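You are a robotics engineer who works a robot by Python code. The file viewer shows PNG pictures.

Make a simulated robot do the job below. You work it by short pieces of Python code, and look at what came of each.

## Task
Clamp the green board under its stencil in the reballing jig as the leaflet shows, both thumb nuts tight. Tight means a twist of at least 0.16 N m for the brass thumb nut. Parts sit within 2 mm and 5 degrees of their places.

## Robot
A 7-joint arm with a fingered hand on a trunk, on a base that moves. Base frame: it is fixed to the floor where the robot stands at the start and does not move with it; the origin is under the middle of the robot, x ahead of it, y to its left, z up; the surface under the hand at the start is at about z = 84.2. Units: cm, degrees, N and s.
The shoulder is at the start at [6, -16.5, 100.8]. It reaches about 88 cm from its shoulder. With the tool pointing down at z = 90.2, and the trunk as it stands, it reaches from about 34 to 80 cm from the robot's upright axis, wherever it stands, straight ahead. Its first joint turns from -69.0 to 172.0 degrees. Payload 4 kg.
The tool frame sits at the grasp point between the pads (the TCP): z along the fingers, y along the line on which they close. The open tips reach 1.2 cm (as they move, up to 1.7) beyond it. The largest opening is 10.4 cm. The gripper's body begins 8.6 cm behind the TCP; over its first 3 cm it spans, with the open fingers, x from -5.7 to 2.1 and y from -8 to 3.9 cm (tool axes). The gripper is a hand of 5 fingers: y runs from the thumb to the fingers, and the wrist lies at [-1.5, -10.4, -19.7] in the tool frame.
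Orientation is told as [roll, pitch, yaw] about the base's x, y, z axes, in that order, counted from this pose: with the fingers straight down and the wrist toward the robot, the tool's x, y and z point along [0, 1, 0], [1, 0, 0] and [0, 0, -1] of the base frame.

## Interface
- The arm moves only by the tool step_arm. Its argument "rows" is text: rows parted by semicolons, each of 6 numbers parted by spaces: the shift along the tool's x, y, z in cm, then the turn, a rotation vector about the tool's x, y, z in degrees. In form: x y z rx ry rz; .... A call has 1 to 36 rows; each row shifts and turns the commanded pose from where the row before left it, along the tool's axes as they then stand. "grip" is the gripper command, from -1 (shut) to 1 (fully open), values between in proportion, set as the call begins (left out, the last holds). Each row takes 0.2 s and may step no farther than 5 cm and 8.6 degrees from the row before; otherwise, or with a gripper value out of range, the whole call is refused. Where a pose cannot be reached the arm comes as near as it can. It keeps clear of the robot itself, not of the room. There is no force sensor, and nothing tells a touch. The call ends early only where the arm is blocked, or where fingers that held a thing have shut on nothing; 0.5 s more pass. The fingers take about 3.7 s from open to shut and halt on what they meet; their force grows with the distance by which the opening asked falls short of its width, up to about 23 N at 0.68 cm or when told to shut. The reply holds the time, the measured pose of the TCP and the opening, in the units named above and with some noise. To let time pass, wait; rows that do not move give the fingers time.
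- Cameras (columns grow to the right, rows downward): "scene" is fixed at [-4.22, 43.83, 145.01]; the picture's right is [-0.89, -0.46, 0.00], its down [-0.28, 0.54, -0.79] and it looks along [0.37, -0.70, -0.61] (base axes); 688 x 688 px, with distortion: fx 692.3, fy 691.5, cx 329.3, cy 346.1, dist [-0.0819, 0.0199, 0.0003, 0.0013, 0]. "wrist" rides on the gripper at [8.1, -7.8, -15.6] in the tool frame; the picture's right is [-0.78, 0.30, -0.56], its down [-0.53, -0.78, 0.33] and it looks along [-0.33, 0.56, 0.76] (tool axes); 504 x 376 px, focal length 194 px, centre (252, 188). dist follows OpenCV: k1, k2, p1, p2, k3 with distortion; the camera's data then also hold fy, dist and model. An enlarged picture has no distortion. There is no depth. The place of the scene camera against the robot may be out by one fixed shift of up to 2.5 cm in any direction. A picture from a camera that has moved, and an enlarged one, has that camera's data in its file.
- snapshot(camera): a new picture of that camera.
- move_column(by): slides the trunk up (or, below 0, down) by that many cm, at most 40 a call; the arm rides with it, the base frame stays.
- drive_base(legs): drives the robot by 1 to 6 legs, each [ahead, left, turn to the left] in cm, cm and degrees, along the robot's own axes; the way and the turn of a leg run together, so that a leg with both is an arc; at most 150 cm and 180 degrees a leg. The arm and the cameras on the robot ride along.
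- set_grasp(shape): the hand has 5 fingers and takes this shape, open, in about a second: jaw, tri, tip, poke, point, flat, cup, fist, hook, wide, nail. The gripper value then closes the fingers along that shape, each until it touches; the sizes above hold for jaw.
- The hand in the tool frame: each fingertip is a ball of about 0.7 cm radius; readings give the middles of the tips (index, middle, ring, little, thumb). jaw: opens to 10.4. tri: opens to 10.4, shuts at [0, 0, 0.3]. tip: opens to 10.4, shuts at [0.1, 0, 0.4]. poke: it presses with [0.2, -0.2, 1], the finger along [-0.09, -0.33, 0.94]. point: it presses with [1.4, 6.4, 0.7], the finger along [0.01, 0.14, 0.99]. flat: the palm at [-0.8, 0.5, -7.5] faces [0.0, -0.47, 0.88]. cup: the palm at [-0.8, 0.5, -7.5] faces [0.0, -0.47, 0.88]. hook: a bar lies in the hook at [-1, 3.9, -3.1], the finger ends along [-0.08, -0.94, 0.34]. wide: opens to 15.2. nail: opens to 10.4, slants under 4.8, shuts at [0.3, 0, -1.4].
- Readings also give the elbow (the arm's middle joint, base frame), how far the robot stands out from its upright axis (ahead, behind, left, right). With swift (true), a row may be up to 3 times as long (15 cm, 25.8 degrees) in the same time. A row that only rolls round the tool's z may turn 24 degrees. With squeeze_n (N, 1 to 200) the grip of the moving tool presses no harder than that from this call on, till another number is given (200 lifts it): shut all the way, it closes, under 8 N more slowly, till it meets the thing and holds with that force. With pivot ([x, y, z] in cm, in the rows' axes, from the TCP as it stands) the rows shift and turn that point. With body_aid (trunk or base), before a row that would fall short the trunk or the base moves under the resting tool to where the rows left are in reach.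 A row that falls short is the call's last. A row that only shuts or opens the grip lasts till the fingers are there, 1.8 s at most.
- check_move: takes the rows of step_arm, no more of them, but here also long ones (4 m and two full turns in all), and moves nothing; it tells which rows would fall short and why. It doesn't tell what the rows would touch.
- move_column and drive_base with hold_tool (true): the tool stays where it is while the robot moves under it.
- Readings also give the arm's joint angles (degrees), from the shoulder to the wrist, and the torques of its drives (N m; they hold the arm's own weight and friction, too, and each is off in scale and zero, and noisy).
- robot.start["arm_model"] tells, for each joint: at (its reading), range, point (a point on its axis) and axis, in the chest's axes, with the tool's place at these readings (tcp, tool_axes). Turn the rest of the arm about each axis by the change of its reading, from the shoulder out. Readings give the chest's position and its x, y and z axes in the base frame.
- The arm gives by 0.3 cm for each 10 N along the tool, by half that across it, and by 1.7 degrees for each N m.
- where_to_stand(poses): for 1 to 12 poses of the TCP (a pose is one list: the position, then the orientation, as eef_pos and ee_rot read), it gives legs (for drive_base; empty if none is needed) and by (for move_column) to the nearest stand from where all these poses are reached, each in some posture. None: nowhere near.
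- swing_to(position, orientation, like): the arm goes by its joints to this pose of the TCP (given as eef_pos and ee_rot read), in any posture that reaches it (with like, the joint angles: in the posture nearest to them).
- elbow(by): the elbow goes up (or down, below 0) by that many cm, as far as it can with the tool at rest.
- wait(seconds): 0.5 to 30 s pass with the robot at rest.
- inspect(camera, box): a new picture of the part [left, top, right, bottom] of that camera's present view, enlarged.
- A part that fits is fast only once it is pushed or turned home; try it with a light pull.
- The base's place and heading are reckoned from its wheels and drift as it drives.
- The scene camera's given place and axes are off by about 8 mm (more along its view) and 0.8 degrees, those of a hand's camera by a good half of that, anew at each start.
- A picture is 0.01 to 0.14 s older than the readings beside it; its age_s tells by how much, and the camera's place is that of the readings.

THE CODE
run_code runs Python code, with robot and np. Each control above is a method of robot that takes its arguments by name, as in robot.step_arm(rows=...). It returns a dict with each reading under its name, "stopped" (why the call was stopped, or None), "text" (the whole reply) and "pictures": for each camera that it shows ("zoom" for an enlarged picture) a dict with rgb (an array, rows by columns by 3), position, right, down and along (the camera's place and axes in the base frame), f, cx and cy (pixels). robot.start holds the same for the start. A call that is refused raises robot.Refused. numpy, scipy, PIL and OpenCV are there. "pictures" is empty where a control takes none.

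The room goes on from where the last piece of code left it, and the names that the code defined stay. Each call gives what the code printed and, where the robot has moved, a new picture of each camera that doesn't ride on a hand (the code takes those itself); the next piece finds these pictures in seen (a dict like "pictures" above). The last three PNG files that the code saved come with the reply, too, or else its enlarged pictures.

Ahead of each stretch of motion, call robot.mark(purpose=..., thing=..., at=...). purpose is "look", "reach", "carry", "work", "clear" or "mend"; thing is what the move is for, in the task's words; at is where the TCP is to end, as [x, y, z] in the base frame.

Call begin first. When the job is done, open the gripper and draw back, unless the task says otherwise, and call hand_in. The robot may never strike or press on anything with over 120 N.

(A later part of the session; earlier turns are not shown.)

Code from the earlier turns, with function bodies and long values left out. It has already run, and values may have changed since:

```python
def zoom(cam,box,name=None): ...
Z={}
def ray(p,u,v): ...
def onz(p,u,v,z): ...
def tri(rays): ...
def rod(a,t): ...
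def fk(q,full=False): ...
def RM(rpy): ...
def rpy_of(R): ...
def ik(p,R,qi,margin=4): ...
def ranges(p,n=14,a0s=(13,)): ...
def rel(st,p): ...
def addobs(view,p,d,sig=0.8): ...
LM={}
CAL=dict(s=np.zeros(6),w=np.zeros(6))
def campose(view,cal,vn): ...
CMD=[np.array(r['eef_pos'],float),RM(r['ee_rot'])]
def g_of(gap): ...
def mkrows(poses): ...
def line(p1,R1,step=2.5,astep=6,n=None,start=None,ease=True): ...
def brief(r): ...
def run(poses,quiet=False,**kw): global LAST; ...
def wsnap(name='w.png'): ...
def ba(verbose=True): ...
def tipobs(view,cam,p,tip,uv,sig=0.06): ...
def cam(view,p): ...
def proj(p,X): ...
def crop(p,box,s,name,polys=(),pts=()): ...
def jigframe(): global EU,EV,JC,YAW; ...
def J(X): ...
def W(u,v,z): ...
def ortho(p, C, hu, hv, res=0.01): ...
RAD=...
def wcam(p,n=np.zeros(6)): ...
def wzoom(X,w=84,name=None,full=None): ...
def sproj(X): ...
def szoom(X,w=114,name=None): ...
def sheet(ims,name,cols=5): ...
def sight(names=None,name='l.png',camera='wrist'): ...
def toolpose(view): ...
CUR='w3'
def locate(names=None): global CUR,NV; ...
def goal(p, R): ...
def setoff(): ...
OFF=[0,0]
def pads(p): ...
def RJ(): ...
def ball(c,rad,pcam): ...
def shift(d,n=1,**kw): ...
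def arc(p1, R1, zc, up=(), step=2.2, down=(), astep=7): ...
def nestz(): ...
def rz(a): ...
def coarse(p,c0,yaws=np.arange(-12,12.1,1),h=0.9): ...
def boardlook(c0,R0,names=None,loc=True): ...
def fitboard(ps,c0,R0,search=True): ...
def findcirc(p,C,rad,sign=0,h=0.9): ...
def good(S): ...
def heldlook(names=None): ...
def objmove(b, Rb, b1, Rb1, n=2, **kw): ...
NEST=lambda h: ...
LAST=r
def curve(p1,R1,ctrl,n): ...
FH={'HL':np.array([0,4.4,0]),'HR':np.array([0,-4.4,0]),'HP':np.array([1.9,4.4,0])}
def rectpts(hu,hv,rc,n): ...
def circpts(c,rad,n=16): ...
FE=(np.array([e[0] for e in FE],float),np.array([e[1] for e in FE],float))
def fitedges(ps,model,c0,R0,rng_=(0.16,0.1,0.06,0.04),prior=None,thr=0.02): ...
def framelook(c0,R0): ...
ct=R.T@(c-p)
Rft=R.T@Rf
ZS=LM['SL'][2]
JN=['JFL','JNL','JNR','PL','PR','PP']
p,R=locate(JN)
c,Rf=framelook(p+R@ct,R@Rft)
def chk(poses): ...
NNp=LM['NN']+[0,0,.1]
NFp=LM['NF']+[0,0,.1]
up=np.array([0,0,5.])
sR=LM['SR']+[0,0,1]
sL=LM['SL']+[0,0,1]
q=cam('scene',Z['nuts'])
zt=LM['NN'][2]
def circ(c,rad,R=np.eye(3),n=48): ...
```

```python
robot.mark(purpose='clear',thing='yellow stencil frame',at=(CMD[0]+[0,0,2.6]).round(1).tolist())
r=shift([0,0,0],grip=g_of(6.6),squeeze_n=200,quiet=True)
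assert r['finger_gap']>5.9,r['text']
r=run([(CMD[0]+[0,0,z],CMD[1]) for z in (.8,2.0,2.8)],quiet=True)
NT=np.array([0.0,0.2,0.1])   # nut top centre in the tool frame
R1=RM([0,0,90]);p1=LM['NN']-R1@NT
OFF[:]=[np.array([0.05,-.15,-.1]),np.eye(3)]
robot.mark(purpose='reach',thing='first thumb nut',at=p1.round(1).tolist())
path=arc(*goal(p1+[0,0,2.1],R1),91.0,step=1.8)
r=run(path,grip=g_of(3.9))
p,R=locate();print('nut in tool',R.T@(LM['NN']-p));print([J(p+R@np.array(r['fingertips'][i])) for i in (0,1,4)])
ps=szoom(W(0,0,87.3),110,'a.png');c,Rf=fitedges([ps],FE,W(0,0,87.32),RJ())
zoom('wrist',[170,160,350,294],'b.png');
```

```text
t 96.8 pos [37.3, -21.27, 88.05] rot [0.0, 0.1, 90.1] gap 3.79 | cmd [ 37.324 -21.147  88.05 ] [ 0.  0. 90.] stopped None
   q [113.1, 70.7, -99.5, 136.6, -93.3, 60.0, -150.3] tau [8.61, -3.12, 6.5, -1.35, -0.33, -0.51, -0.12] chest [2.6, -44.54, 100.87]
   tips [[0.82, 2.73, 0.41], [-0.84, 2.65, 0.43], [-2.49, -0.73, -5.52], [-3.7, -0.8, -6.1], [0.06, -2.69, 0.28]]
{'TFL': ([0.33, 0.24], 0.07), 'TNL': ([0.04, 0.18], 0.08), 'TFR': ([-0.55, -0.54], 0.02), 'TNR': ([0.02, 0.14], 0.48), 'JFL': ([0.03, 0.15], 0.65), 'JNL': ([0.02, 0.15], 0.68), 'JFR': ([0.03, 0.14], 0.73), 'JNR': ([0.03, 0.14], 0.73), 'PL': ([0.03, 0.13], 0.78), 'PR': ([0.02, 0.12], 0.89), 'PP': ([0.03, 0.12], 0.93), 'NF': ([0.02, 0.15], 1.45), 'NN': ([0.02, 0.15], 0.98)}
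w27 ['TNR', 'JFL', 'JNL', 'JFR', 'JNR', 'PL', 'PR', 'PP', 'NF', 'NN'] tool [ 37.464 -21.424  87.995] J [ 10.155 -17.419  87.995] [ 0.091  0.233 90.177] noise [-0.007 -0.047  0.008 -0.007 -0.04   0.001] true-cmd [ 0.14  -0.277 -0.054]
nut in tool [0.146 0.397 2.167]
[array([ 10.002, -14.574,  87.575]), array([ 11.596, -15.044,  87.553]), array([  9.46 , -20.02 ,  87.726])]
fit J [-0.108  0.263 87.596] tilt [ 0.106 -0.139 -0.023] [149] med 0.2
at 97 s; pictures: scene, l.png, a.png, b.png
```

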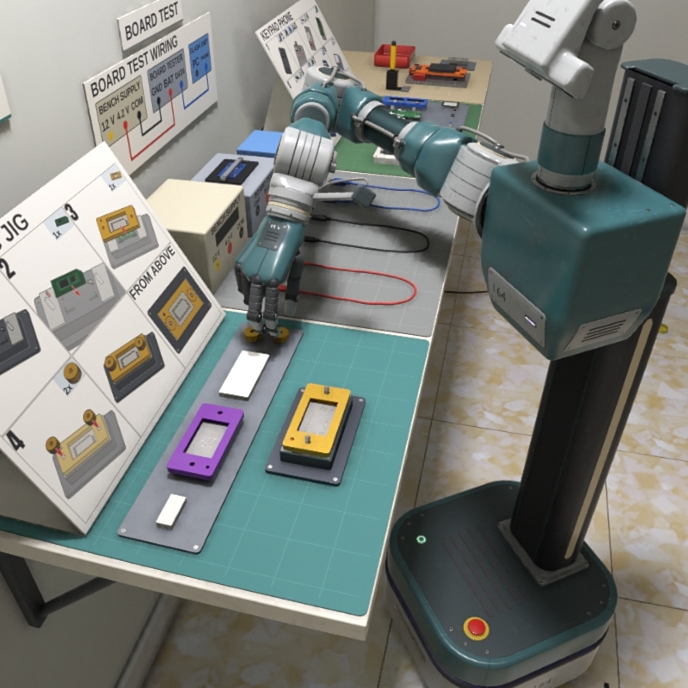

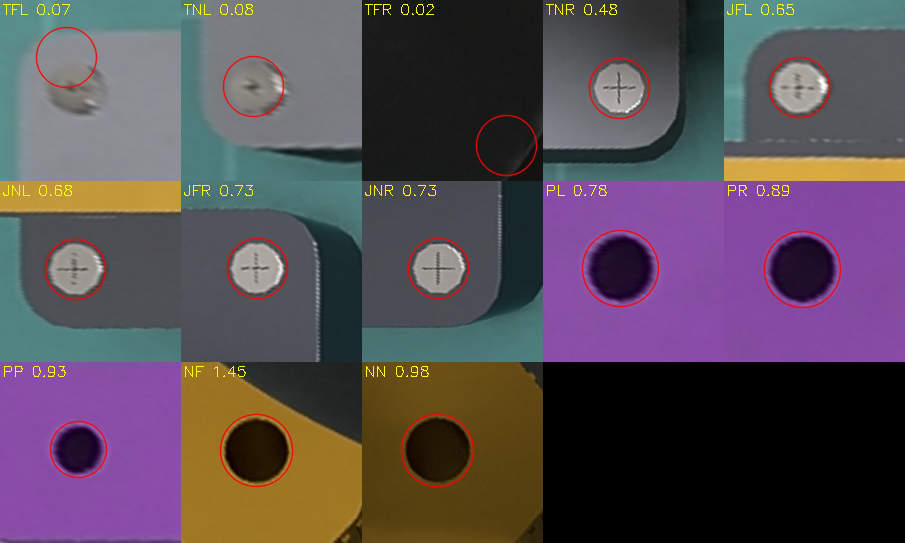

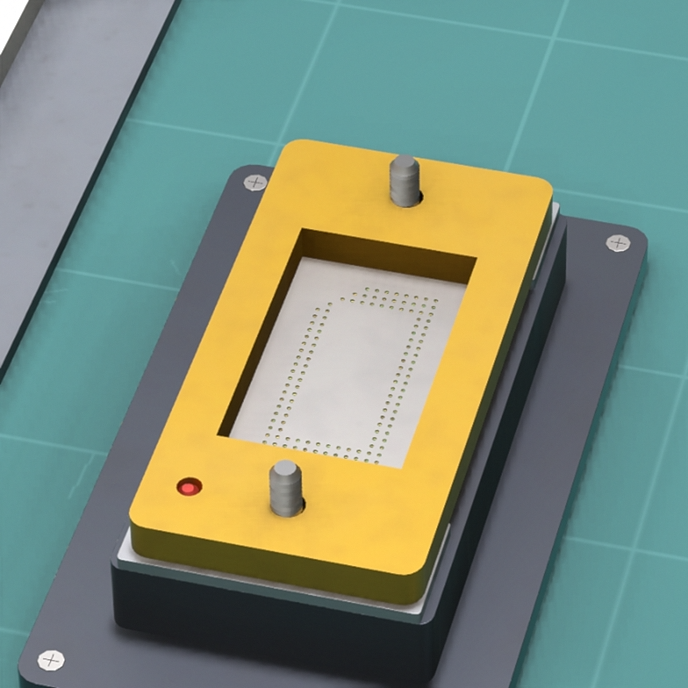

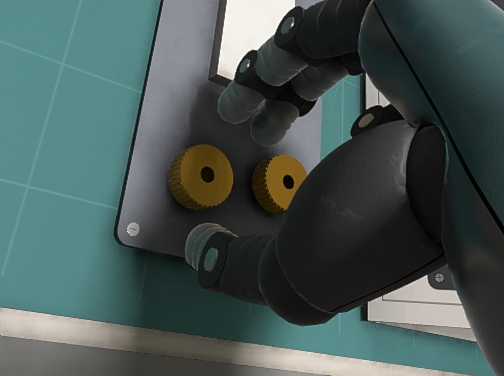

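```python
pw=cam(CUR,wzoom(W(0,0,87.3),170));c,Rf=fitedges([ps,pw],FE,W(0,0,87.32),RJ());ZF=c[2]
setoff();NT=np.array([0.0,0.2,0.08]);p1=LM['NN']-R1@NT
r=run(line(*goal(p1,R1),n=4))
NR=RAD.pop('NN')
p,R=locate();print('nut in tool',R.T@(LM['NN']-p))
e=R.T@(LM['NN']-p)-NT
assert np.abs(e).max()<0.16
r=shift([0,0,0],grip=-1,squeeze_n=10)
NE=circpts((0,0,0),1.185,40)+circpts((0,0,0),.315,24);NE=(np.array([e[0] for e in NE],float),np.array([e[1] for e in NE],float))
NB=[222,188,286,236]
def nutlook(c0,R0=np.eye(3),scene=True):
    p,R=toolpose(CUR)
    pw=cam(CUR,zoom('wrist',NB));ps=szoom(c0-[0,0,.7],60)
    X,s,_=findcirc(pw,c0,*NR);X2,s2,_=findcirc(ps,c0,*NR)
    print('hole wrist',J(X),round(float(s),2),'scene',J(X2),round(float(s2),2))
    c=X
    if s2>0.4 and s>0.3 and scene:
        c,e=tri([(q['position'],(x-q['position'])/np.linalg.norm(x-q['position'])) for q,x in ((pw,X),(ps,X2))]);print('  tri',J(c),np.round(e,3))
    print('  in tool',R.T@(c-p))
    pl=[(circ(c,1.185,R0),(255,0,0)),(circ(c,.315,R0),(255,0,0)),(circ(c-R0[:,2],1.21,R0),(0,255,0))]
    crop(pw,[0,0,504,376],2,'b.png',pl);crop(ps,[0,0,688,688],1,'a.png',pl)
    return c,pw,ps
p,R=locate();c,pw,ps=nutlook(LM['NN'])
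```

```text
fit J [-0.048  0.046 87.379] tilt [-0.06  -0.455 -0.018] [149, 151] med 0.33
t 98.1 pos [37.3, -20.96, 85.93] rot [-0.1, 0.0, 90.0] gap 3.79 | cmd [ 37.174 -20.959  85.961] [-0.09  -0.233 89.824] stopped None
   q [112.4, 70.1, -103.7, 137.3, -98.2, 57.0, -148.3] tau [8.07, -2.93, 6.31, -1.53, -0.41, -0.67, -0.09] chest [2.61, -44.54, 100.86]
   tips [[0.82, 2.73, 0.41], [-0.84, 2.65, 0.43], [-2.49, -0.73, -5.52], [-3.7, -0.8, -6.1], [0.06, -2.69, 0.28]]
{'TFL': ([0.26, -0.02], 0.07), 'TNL': ([0.05, -0.21], 0.08), 'TFR': ([0.56, -0.56], 0.01), 'TNR': ([0.02, 0.03], 0.45), 'JFL': ([0.06, -0.12], 0.63), 'JNL': ([0.1, -0.1], 0.64), 'JFR': ([0.05, -0.02], 0.73), 'JNR': ([0.08, -0.01], 0.7), 'PL': ([0.0, -0.2], 0.73), 'PR': ([-0.01, -0.13], 0.85), 'PP': ([0.01, -0.2], 0.87), 'NF': ([-0.01, 0.44], 0.03)}
w28 ['TNR', 'JFL', 'JNL', 'JFR', 'JNR', 'PL', 'PR', 'PP'] tool [ 37.414 -21.012  85.831] J [ 10.211 -17.029  85.831] [-0.151  0.113 90.068] noise [-0.038 -0.053  0.054  0.079 -0.043  0.061] true-cmd [ 0.239 -0.053 -0.13 ]
nut in tool [ 0.111 -0.004 -0.018]
Traceback (most recent call last):
  File "code54", line 7, in <module>
    assert np.abs(e).max()<0.16
           ^^^^^^^^^^^^^^^^^^^^
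AssertionError
at 98 s; pictures: scene, l.png
```

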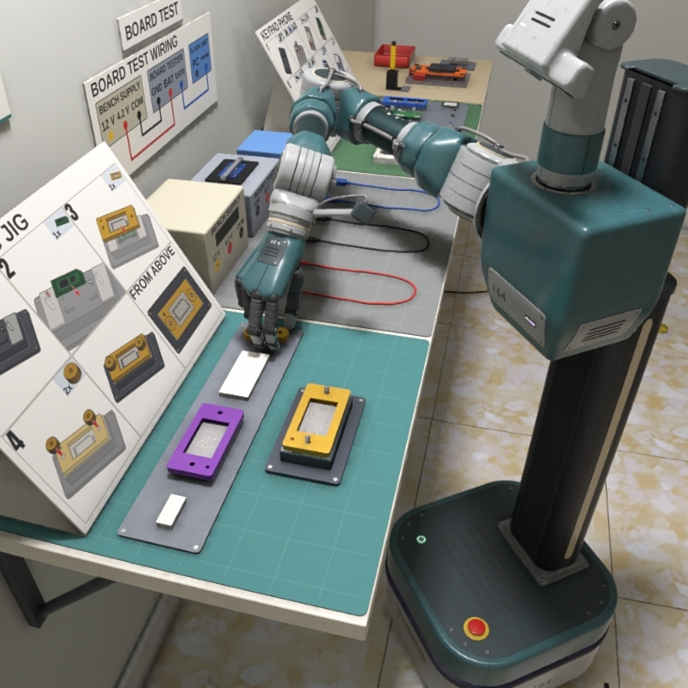

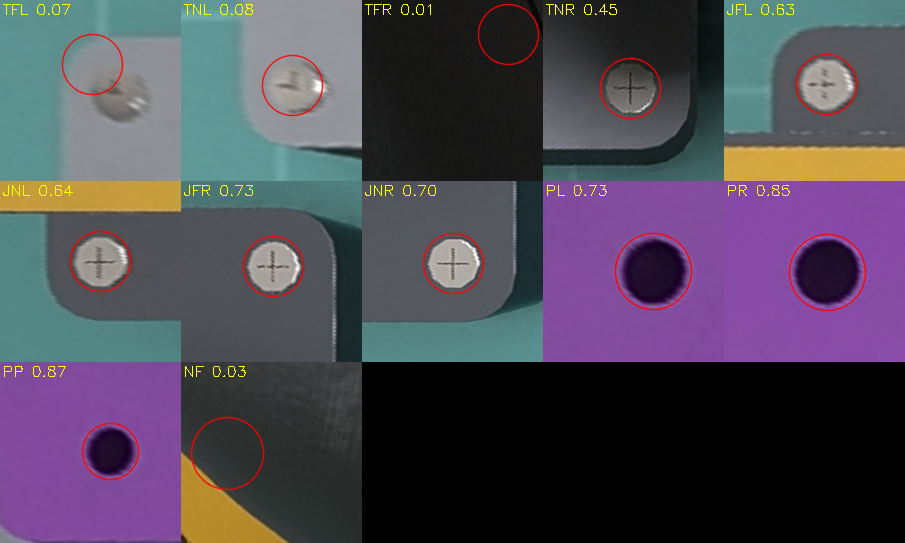

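```python
r=shift([0,0,0],grip=-1,squeeze_n=10)
NB=[222,188,286,236]
def nutlook(c0,R0=np.eye(3),scene=True):
    p,R=toolpose(CUR)
    pw=cam(CUR,zoom('wrist',NB));ps=szoom(c0-[0,0,.7],60)
    X,s,_=findcirc(pw,c0,*NR);X2,s2,_=findcirc(ps,c0,*NR)
    print('hole wrist',J(X),round(float(s),2),'scene',J(X2),round(float(s2),2))
    c=X
    if s2>0.4 and s>0.3 and scene:
        c,e=tri([(q['position'],(x-q['position'])/np.linalg.norm(x-q['position'])) for q,x in ((pw,X),(ps,X2))]);print('  tri',J(c),np.round(e,3))
    print('  in tool',R.T@(c-p))
    pl=[(circ(c,1.185,R0),(255,0,0)),(circ(c,.315,R0),(255,0,0)),(circ(c-R0[:,2],1.21,R0),(0,255,0))]
    crop(pw,[0,0,504,376],2,'b.png',pl);crop(ps,[0,0,688,688],1,'a.png',pl)
    return c,pw,ps
p,R=locate();c,pw,ps=nutlook(LM['NN']);print(CAL,LM['SL'],LM['TNR']);PW0=pw
```

```text
t 99.8 pos [37.32, -20.94, 85.88] rot [-0.2, 0.0, 90.0] gap 1.65 | cmd [ 37.174 -20.959  85.961] [-0.09  -0.233 89.824] stopped None
   q [112.3, 70.1, -103.7, 137.3, -98.3, 57.0, -148.3] tau [8.69, -2.41, 6.47, -1.25, -0.25, -0.63, -0.15] chest [2.61, -44.54, 100.86]
   tips [[0.78, 1.52, 0.39], [-0.88, 1.38, 0.36], [-2.46, -0.7, -6.04], [-3.66, -0.84, -6.66], [-0.05, -1.71, 0.32]]
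{'TFL': ([0.19, 0.04], 0.07), 'TNL': ([0.04, -0.23], 0.11), 'TFR': ([-0.52, -0.45], 0.04), 'TNR': ([0.01, -0.01], 0.46), 'JFL': ([0.04, -0.14], 0.64), 'JNL': ([0.08, -0.12], 0.65), 'JFR': ([0.03, -0.05], 0.73), 'JNR': ([0.07, -0.04], 0.7), 'PL': ([-0.01, -0.21], 0.76), 'PR': ([-0.01, -0.14], 0.85), 'PP': ([0.0, -0.21], 0.84), 'NF': ([-0.3, 0.48], 0.02)}
w29 ['TNL', 'TNR', 'JFL', 'JNL', 'JFR', 'JNR', 'PL', 'PR', 'PP'] tool [ 37.428 -20.984  85.779] J [ 10.232 -17.014  85.779] [-0.153  0.124 90.051] noise [-0.036 -0.03   0.053  0.059 -0.038  0.053] true-cmd [ 0.254 -0.025 -0.182]
hole wrist [ 10.132 -16.999  85.855] 0.79 scene [ 10.432 -17.029  85.855] 0.09
  in tool [ 0.1   -0.009 -0.076]
{'s': array([-2.278,  1.824, -0.219, -0.089, -0.579, -0.143]), 'w': array([-0.227,  0.101, -0.473, -0.03 , -0.379, -0.12 ])} [22.365 -2.651 88.323] [ 35.845 -23.844  84.559]
at 100 s; pictures: scene, l.png, b.png, a.png
```

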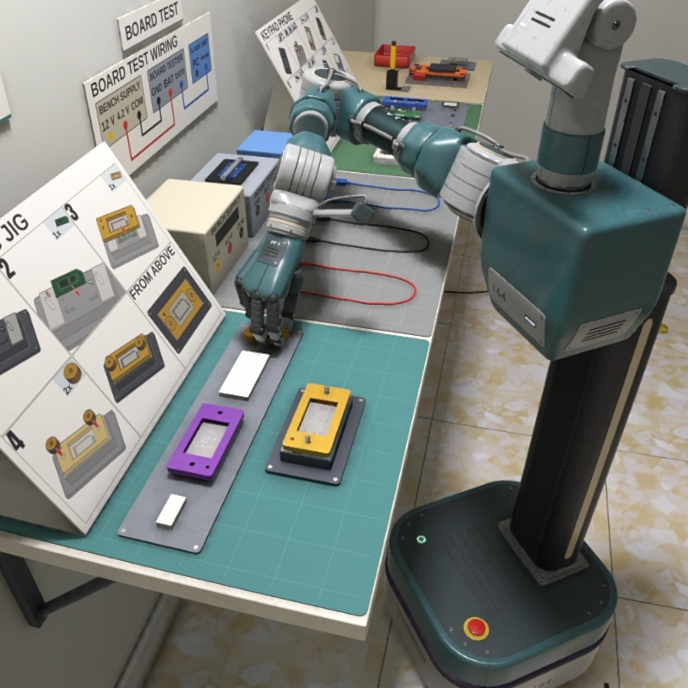

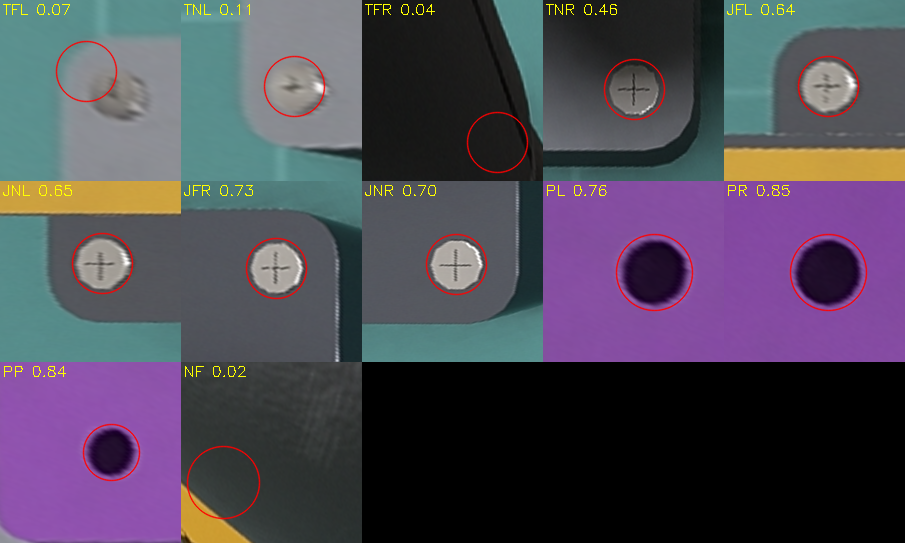

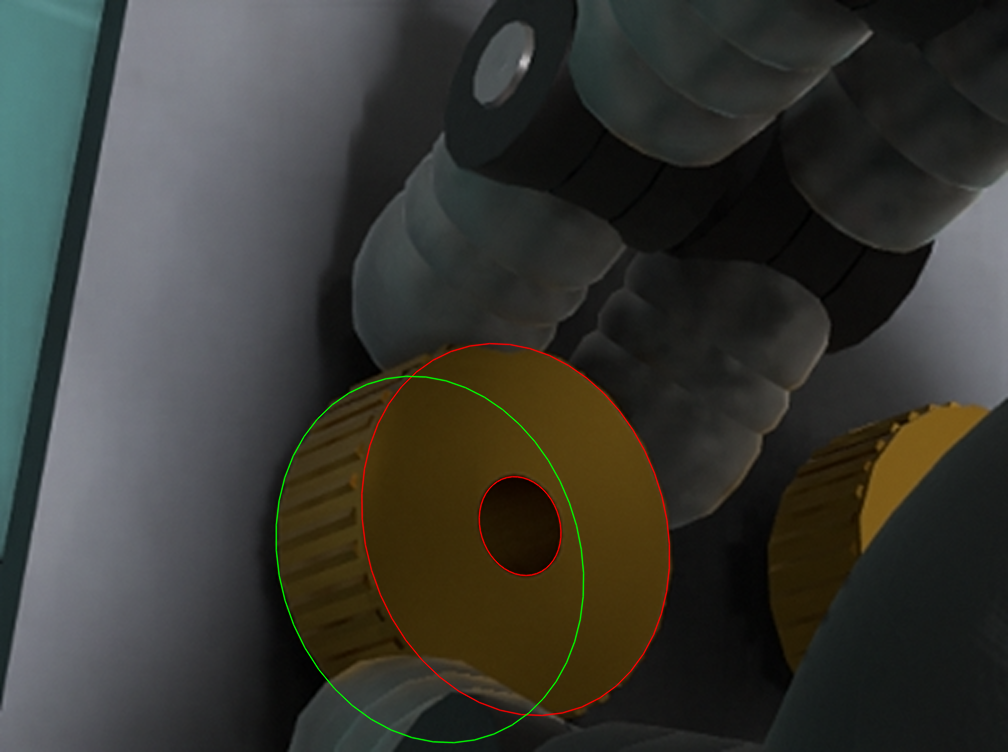

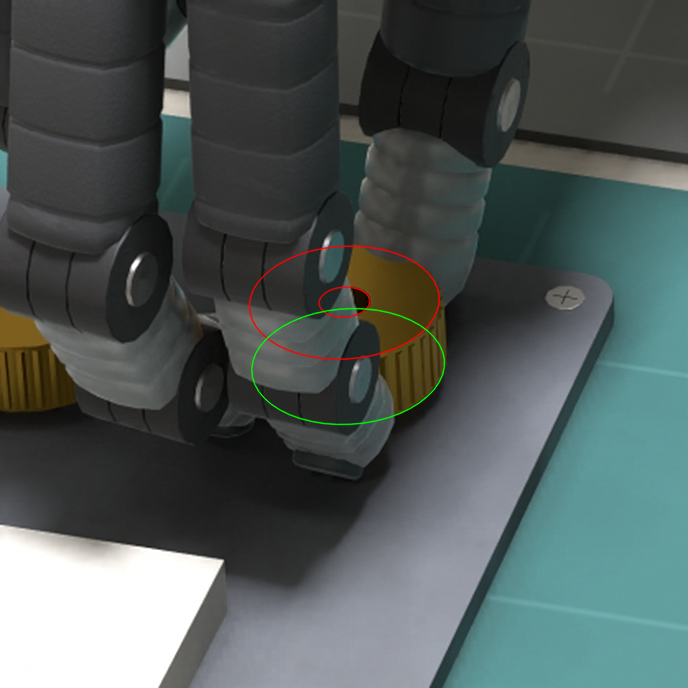

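```python
nt=R.T@(c-p);Rnt=R.T@rz(90)
R1=rz(100)@Rnt.T;tgt=LM['SR']+[0,0,1.3+0.45];p1=tgt-R1@nt
OFF[:]=[np.array([.2,-.15,-.08]),R@CMD[1].T]
path=arc(*goal(p1,R1),91.3,up=(.6,1.0),down=(.5,.3),step=2.0)
robot.mark(purpose='carry',thing='first thumb nut',at=p1.round(1).tolist())
r=run(path)
for k in ('TFL','TNL'): RAD.pop(k)
p,R=locate();c,pw,ps=nutlook(p+R@nt,R@Rnt);print(J(LM['SR']))
```

```text
t 102.9 pos [24.37, -11.19, 89.98] rot [-0.2, 0.0, 99.7] gap 1.76 | cmd [ 24.362 -11.014  90.076] [-0.153 -0.238 99.824] stopped None
   q [114.8, 38.6, -97.4, 129.8, -97.1, 57.2, -131.6] tau [12.31, -0.53, 6.84, -2.77, -0.48, -0.51, -0.13] chest [2.47, -44.43, 100.78]
   tips [[0.84, 1.44, 0.45], [-0.88, 1.38, 0.36], [-2.5, -0.4, -6.61], [-3.72, -0.45, -7.12], [-0.03, -1.7, 0.2]]
{'JFL': ([-0.41, -0.21], 0.16), 'JNL': ([-0.05, 0.01], 0.69), 'JFR': ([-0.08, 0.03], 0.83), 'JNR': ([-0.06, 0.03], 0.61), 'PL': ([0.16, -0.37], 0.06), 'PR': ([0.49, 0.48], 0.09), 'PP': ([0.57, 0.54], 0.18)}
w30 ['JNL', 'JFR', 'JNR'] tool [ 24.474 -11.18   89.945] J [ 0.018 -4.394 89.945] [-0.252  0.1   99.779] noise [ 0.04  -0.016  0.041 -0.012 -0.028  0.017] true-cmd [ 0.112 -0.166 -0.131]
hole wrist [-0.073 -4.375 90.021] 0.76 scene [-0.553 -4.075 90.021] 0.09
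  in tool [ 0.091  0.012 -0.076]
[-0.004 -4.398 88.329]
at 103 s; pictures: scene, l.png, b.png, a.png
```

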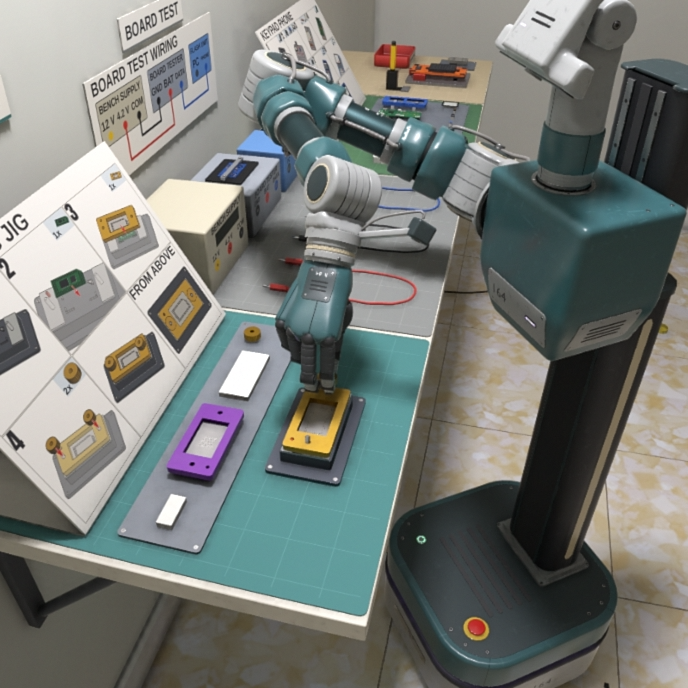

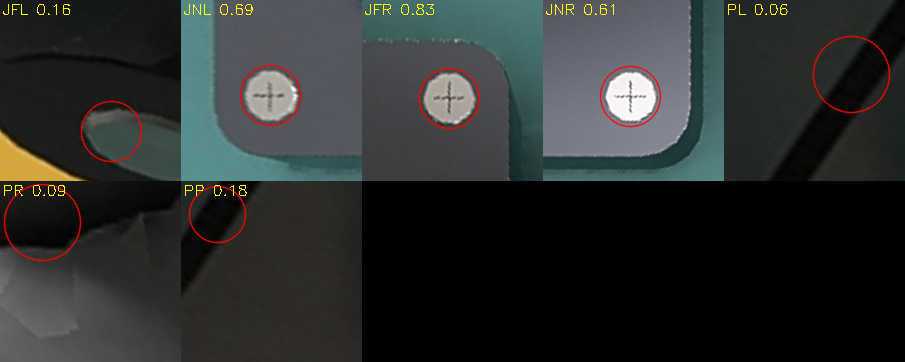

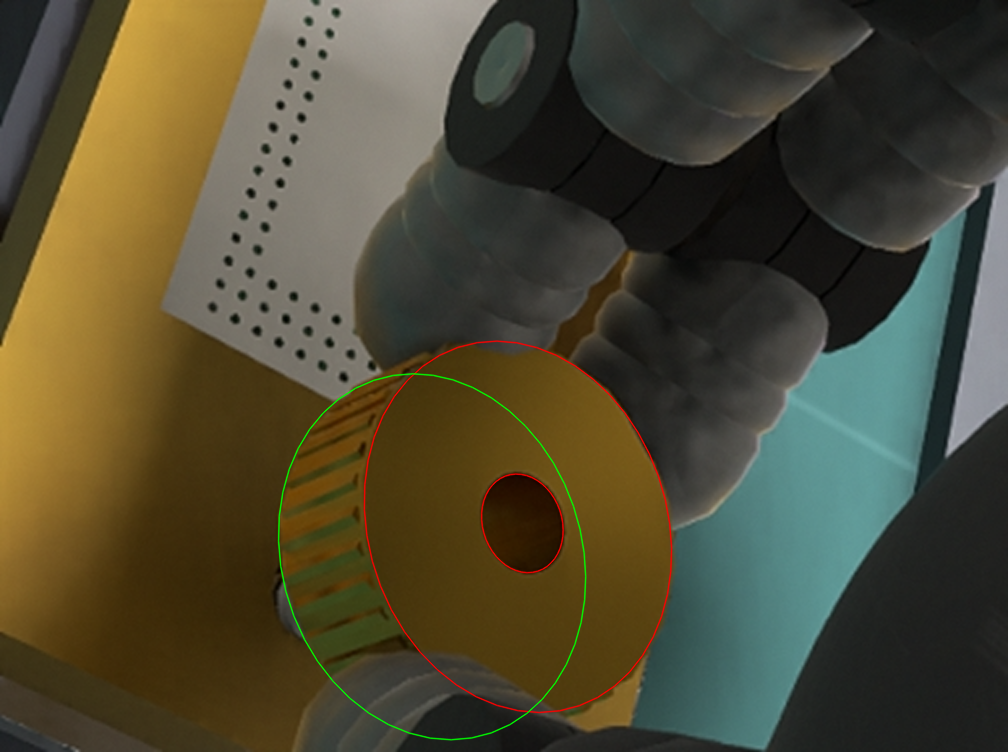

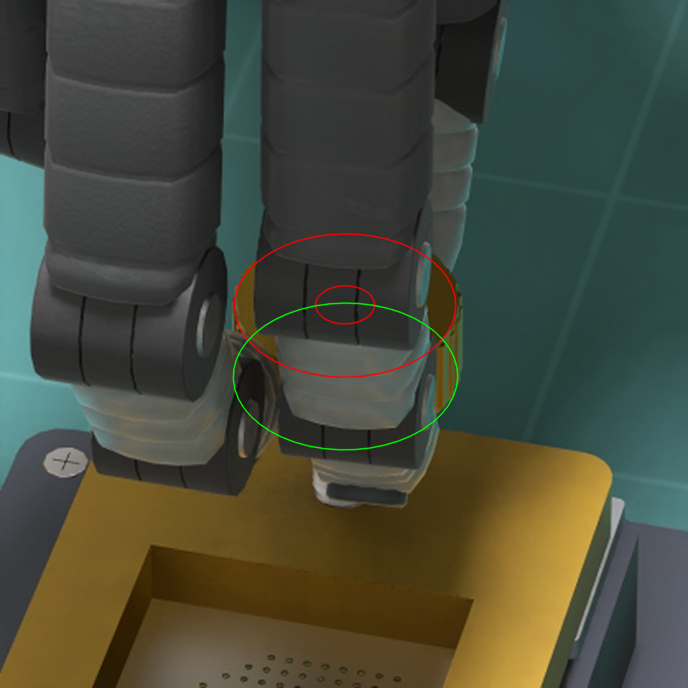

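```python
nt=R.T@(c-p)+np.array([.025,-.025,-.05])
d=0.085*EU
robot.mark(purpose='carry',thing='first thumb nut',at=(CMD[0]+d+[0,0,-.55]).round(1).tolist())
r=run([(CMD[0]+d+[0,0,z],CMD[1]) for z in (-.15,-.35,-.55)])
JS=['JNL','JFR','JNR']
p,R=locate(JS);c,pw,ps=nutlook(p+R@nt,R@Rnt);print(J(LM['SR']))
```

```text
t 103.7 pos [24.48, -10.88, 89.49] rot [-0.2, 0.0, 99.6] gap 1.76 | cmd [ 24.445 -10.993  89.526] [-0.153 -0.238 99.824] stopped None
   q [114.1, 38.4, -97.8, 129.8, -98.1, 56.9, -131.2] tau [12.41, -0.64, 6.6, -2.27, -0.42, -0.53, -0.17] chest [2.47, -44.44, 100.78]
   tips [[0.84, 1.44, 0.45], [-0.95, 1.38, 0.29], [-2.5, -0.4, -6.61], [-3.72, -0.45, -7.12], [-0.03, -1.7, 0.2]]
{'JNL': ([-0.17, -0.2], 0.71), 'JFR': ([-0.21, -0.13], 0.82), 'JNR': ([-0.16, -0.13], 0.56)}
w31 ['JNL', 'JFR', 'JNR'] tool [ 24.479 -11.068  89.443] J [ 0.045 -4.268 89.443] [-0.178  0.162 99.765] noise [ 0.079  0.098  0.088  0.039 -0.053 -0.017] true-cmd [ 0.034 -0.074 -0.083]
hole wrist [-0.052 -4.273 89.569] 0.96 scene [-0.522 -3.813 89.569] 0.1
  in tool [ 0.096 -0.012 -0.126]
[-0.004 -4.398 88.309]
at 104 s; pictures: scene, l.png, b.png, a.png
```

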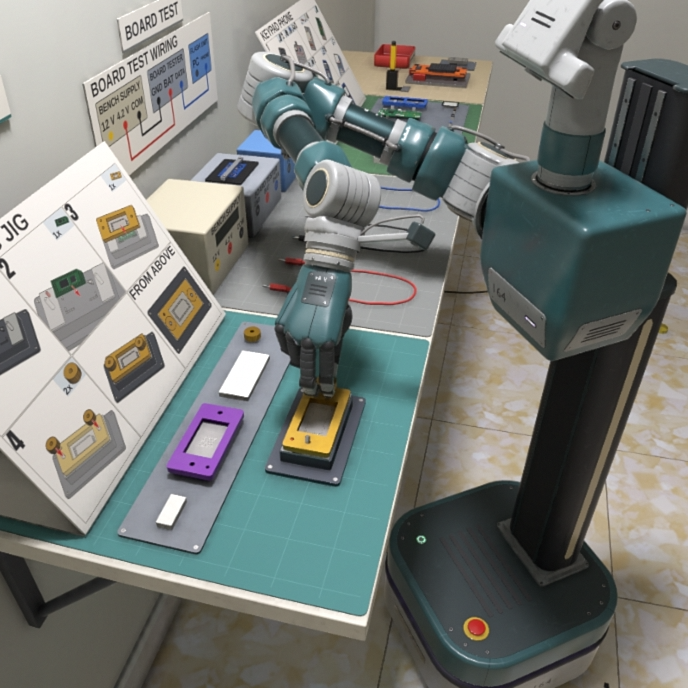

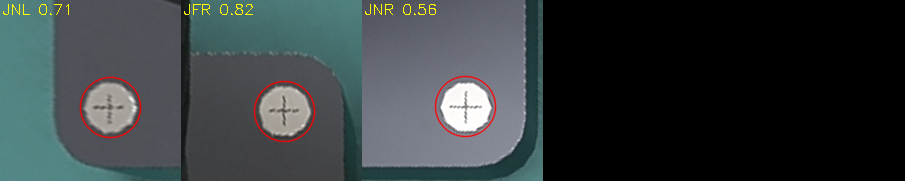

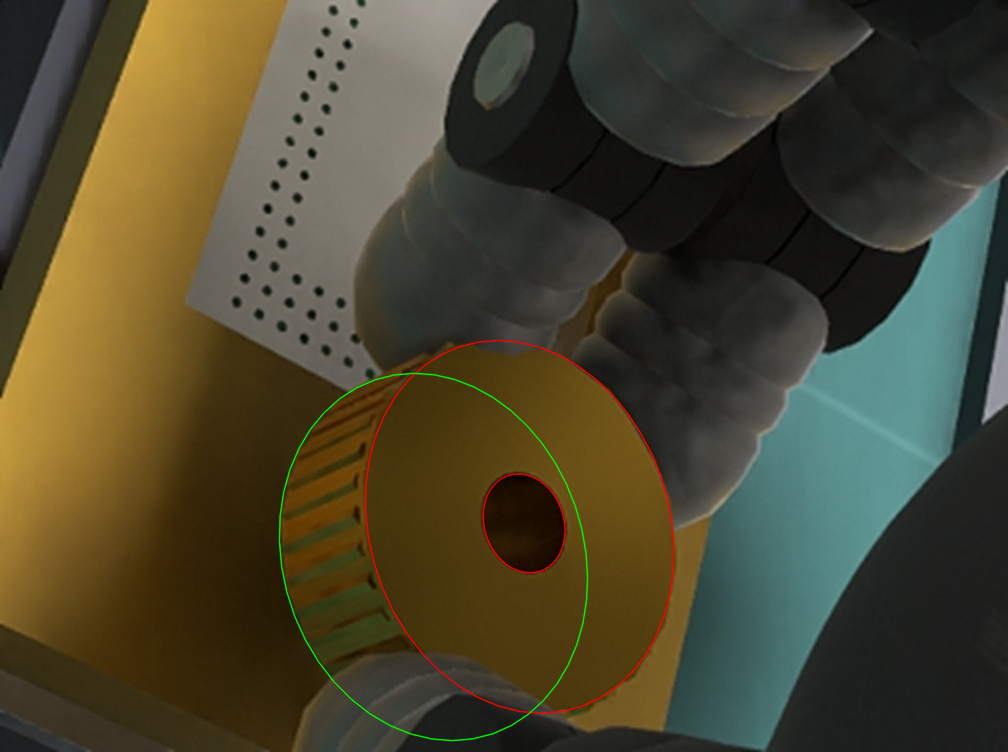

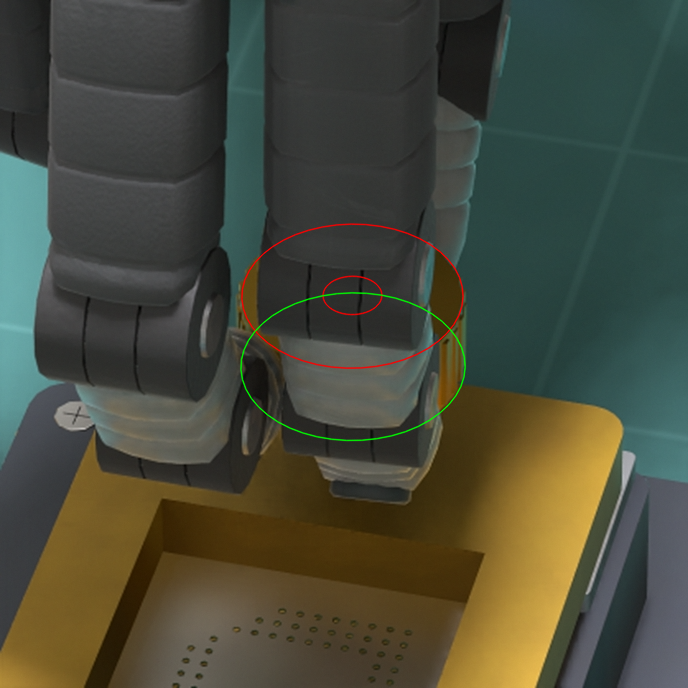

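```python
d=0.04*EU-0.11*EV
r=run([(CMD[0]+d+[0,0,z],CMD[1]) for z in (0,-.1,-.25)])
p,R=locate(JS);c,pw,ps=nutlook(p+R@nt,R@Rnt);print(J(LM['SR']))
```

```text
t 104.7 pos [24.53, -11.05, 89.23] rot [-0.2, 0.0, 99.7] gap 1.76 | cmd [ 24.51  -11.091  89.276] [-0.153 -0.238 99.824] stopped None
   q [113.9, 38.5, -98.0, 130.0, -98.6, 56.8, -131.2] tau [12.33, -0.68, 6.97, -2.8, -0.59, -0.56, -0.15] chest [2.47, -44.44, 100.78]
   tips [[0.84, 1.44, 0.45], [-0.95, 1.38, 0.29], [-2.5, -0.4, -6.61], [-3.72, -0.45, -7.12], [-0.03, -1.7, 0.2]]
{'JNL': ([-0.08, 0.02], 0.71), 'JFR': ([-0.11, 0.13], 0.79), 'JNR': ([-0.06, 0.12], 0.56)}
w32 ['JNL', 'JFR', 'JNR'] tool [ 24.562 -11.067  89.178] J [ 0.145 -4.303 89.178] [-0.188  0.223 99.765] noise [ 0.047 -0.116  0.12   0.019 -0.006 -0.061] true-cmd [ 0.052  0.023 -0.098]
hole wrist [ 0.037 -4.318 89.304] 1.19 scene [-0.443 -3.888 89.304] 0.09
  in tool [ 0.106 -0.023 -0.126]
[-0.004 -4.398 88.325]
at 105 s; pictures: scene, l.png, b.png, a.png
```

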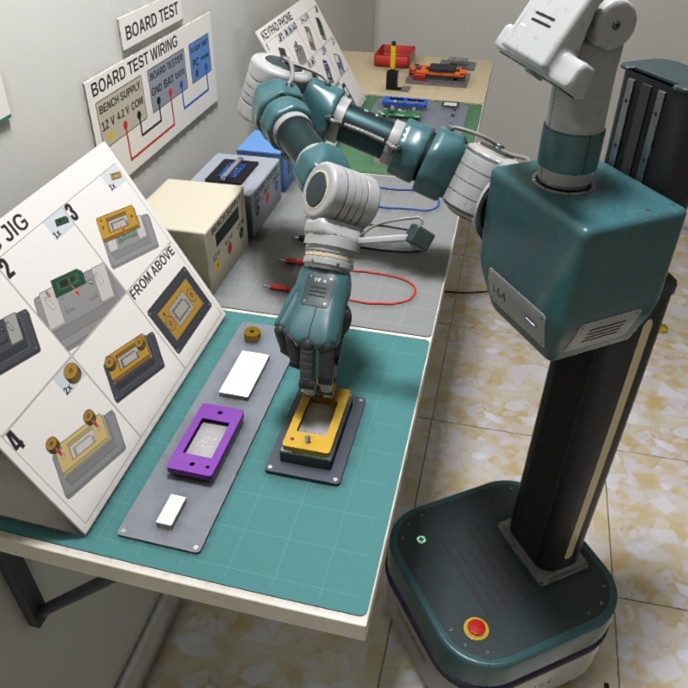

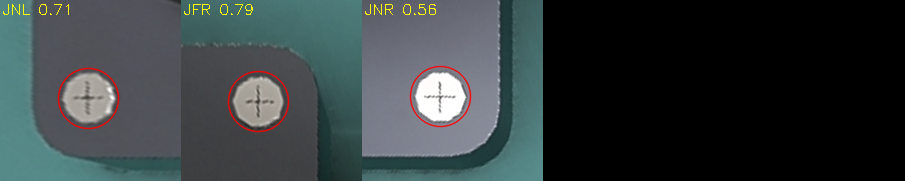

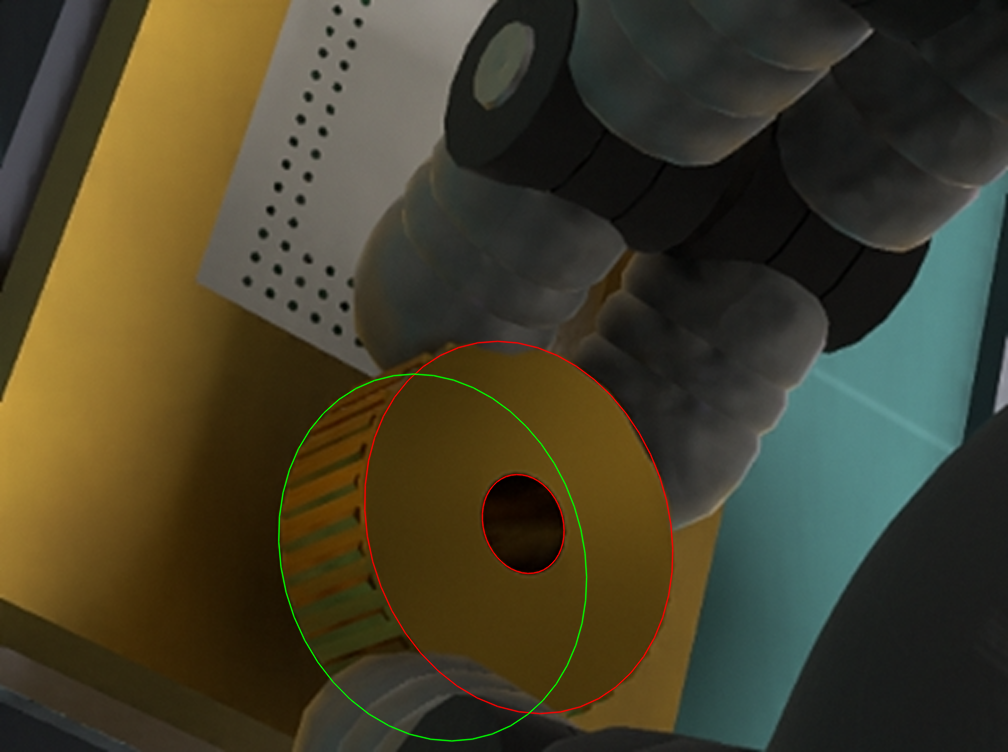

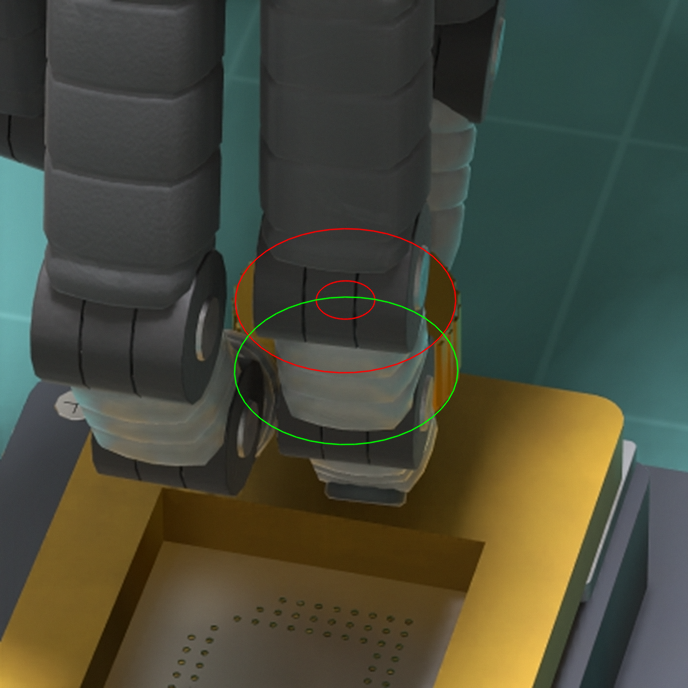

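```python
d=-0.02*EU-0.05*EV
r=run([(CMD[0]+d+[0,0,z],CMD[1]) for z in (-.1,-.22)])
p,R=locate(JS);c,pw,ps=nutlook(p+R@nt,R@Rnt);print(J(LM['SR']))
```

```text
t 105.4 pos [24.51, -11.14, 89.1] rot [-0.2, -0.1, 99.7] gap 1.78 | cmd [ 24.503 -11.144  89.056] [-0.153 -0.238 99.824] stopped None
   q [113.6, 38.7, -98.2, 130.3, -99.0, 56.7, -131.0] tau [12.1, 0.25, 6.57, -2.26, -0.55, -0.45, -0.12] chest [2.46, -44.43, 100.78]
   tips [[0.92, 1.45, 0.37], [-0.95, 1.38, 0.29], [-2.5, -0.4, -6.61], [-3.72, -0.45, -7.12], [-0.03, -1.7, 0.2]]
{'JNL': ([0.03, 0.07], 0.72), 'JFR': ([0.05, 0.03], 0.83), 'JNR': ([0.03, 0.03], 0.62)}
w33 ['JNL', 'JFR', 'JNR'] tool [ 24.574 -11.153  88.984] J [ 0.136 -4.391 88.984] [-0.209  0.161 99.788] noise [-0.01  -0.012 -0.046 -0.018  0.004 -0.002] true-cmd [ 0.071 -0.009 -0.072]
hole wrist [ 0.009 -4.406 89.11 ] 0.97 scene [-0.461 -3.976 89.11 ] 0.09
  in tool [ 0.125 -0.024 -0.126]
[-0.004 -4.398 88.328]
at 105 s; pictures: scene, l.png, b.png, a.png
```

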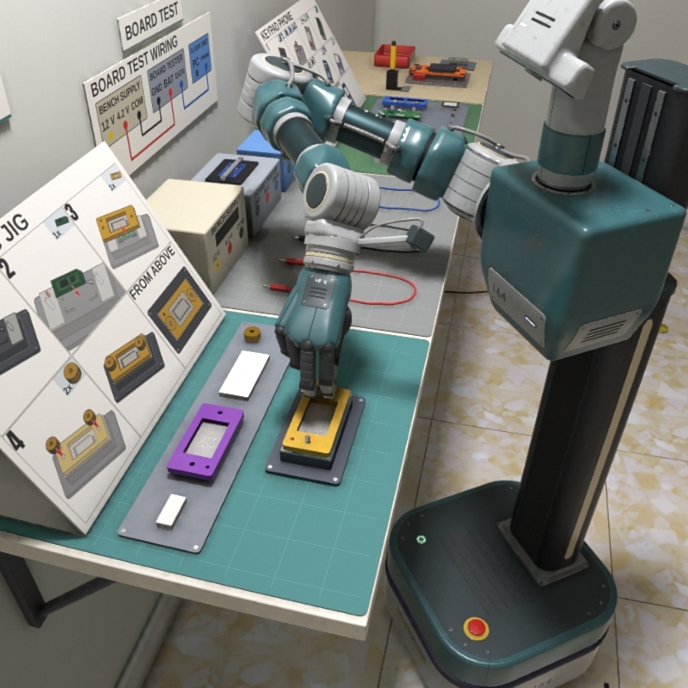

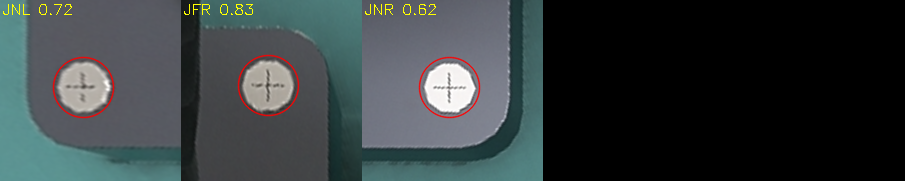

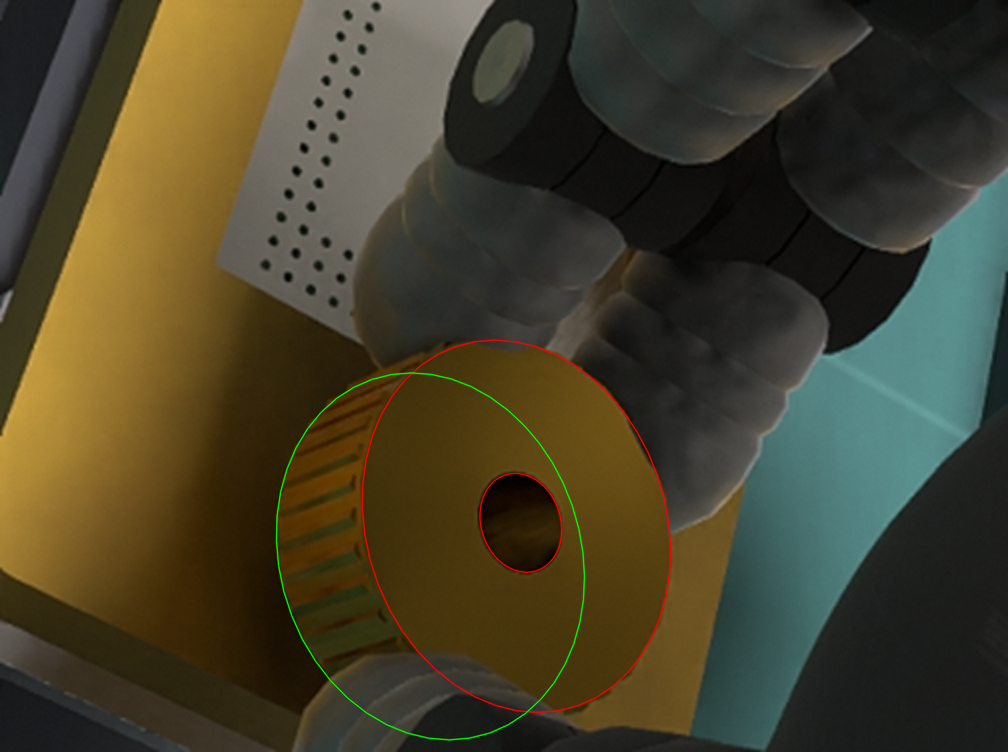

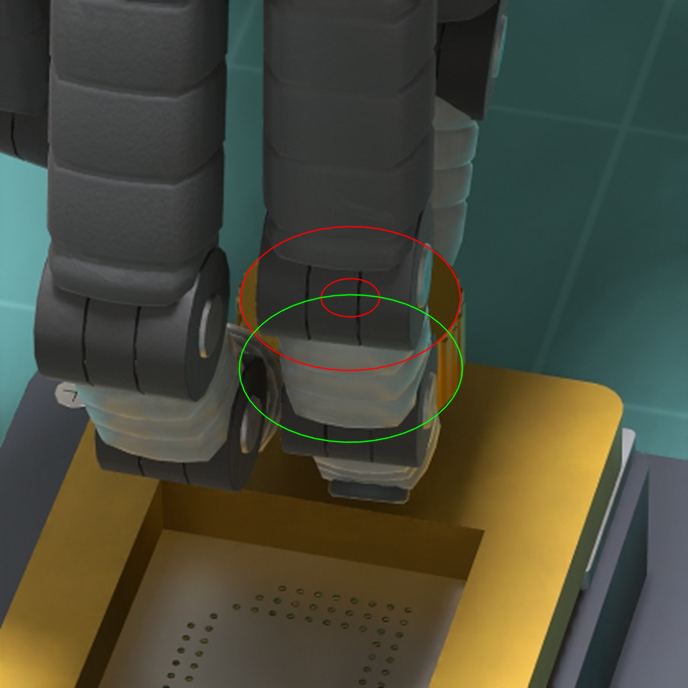

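```python
r=run([(CMD[0]+[0,0,z],CMD[1]) for z in (-.1,-.22)])
p,R=locate(JS);c,pw,ps=nutlook(p+R@nt,R@Rnt);print(J(LM['SR']))
```

```text
t 106.0 pos [24.52, -11.07, 89.01] rot [-0.2, -0.2, 99.7] gap 1.81 | cmd [ 24.503 -11.144  88.836] [-0.153 -0.238 99.824] stopped None
   q [113.5, 38.6, -98.2, 130.3, -99.5, 56.6, -130.7] tau [10.67, -1.35, 5.03, -1.35, -0.13, -0.33, -0.14] chest [2.46, -44.48, 100.79]
   tips [[0.73, 1.34, 0.49], [-0.95, 1.38, 0.29], [-2.5, -0.4, -6.61], [-3.72, -0.45, -7.12], [-0.03, -1.7, 0.2]]
{'JNL': ([0.12, 0.08], 0.74), 'JFR': ([0.13, 0.04], 0.81), 'JNR': ([0.1, 0.04], 0.63)}
w34 ['JNL', 'JFR', 'JNR'] tool [ 24.552 -11.132  88.901] J [ 0.118 -4.37  88.901] [-0.23   0.007 99.741] noise [-0.058 -0.037 -0.042 -0.027  0.037  0.041] true-cmd [0.049 0.012 0.065]
hole wrist [ 0.061 -4.365 89.027] 0.98 scene [-0.499 -3.955 89.027] 0.1
  in tool [ 0.057  0.001 -0.126]
[-0.004 -4.398 88.334]
at 106 s; pictures: scene, l.png, b.png, a.png
```

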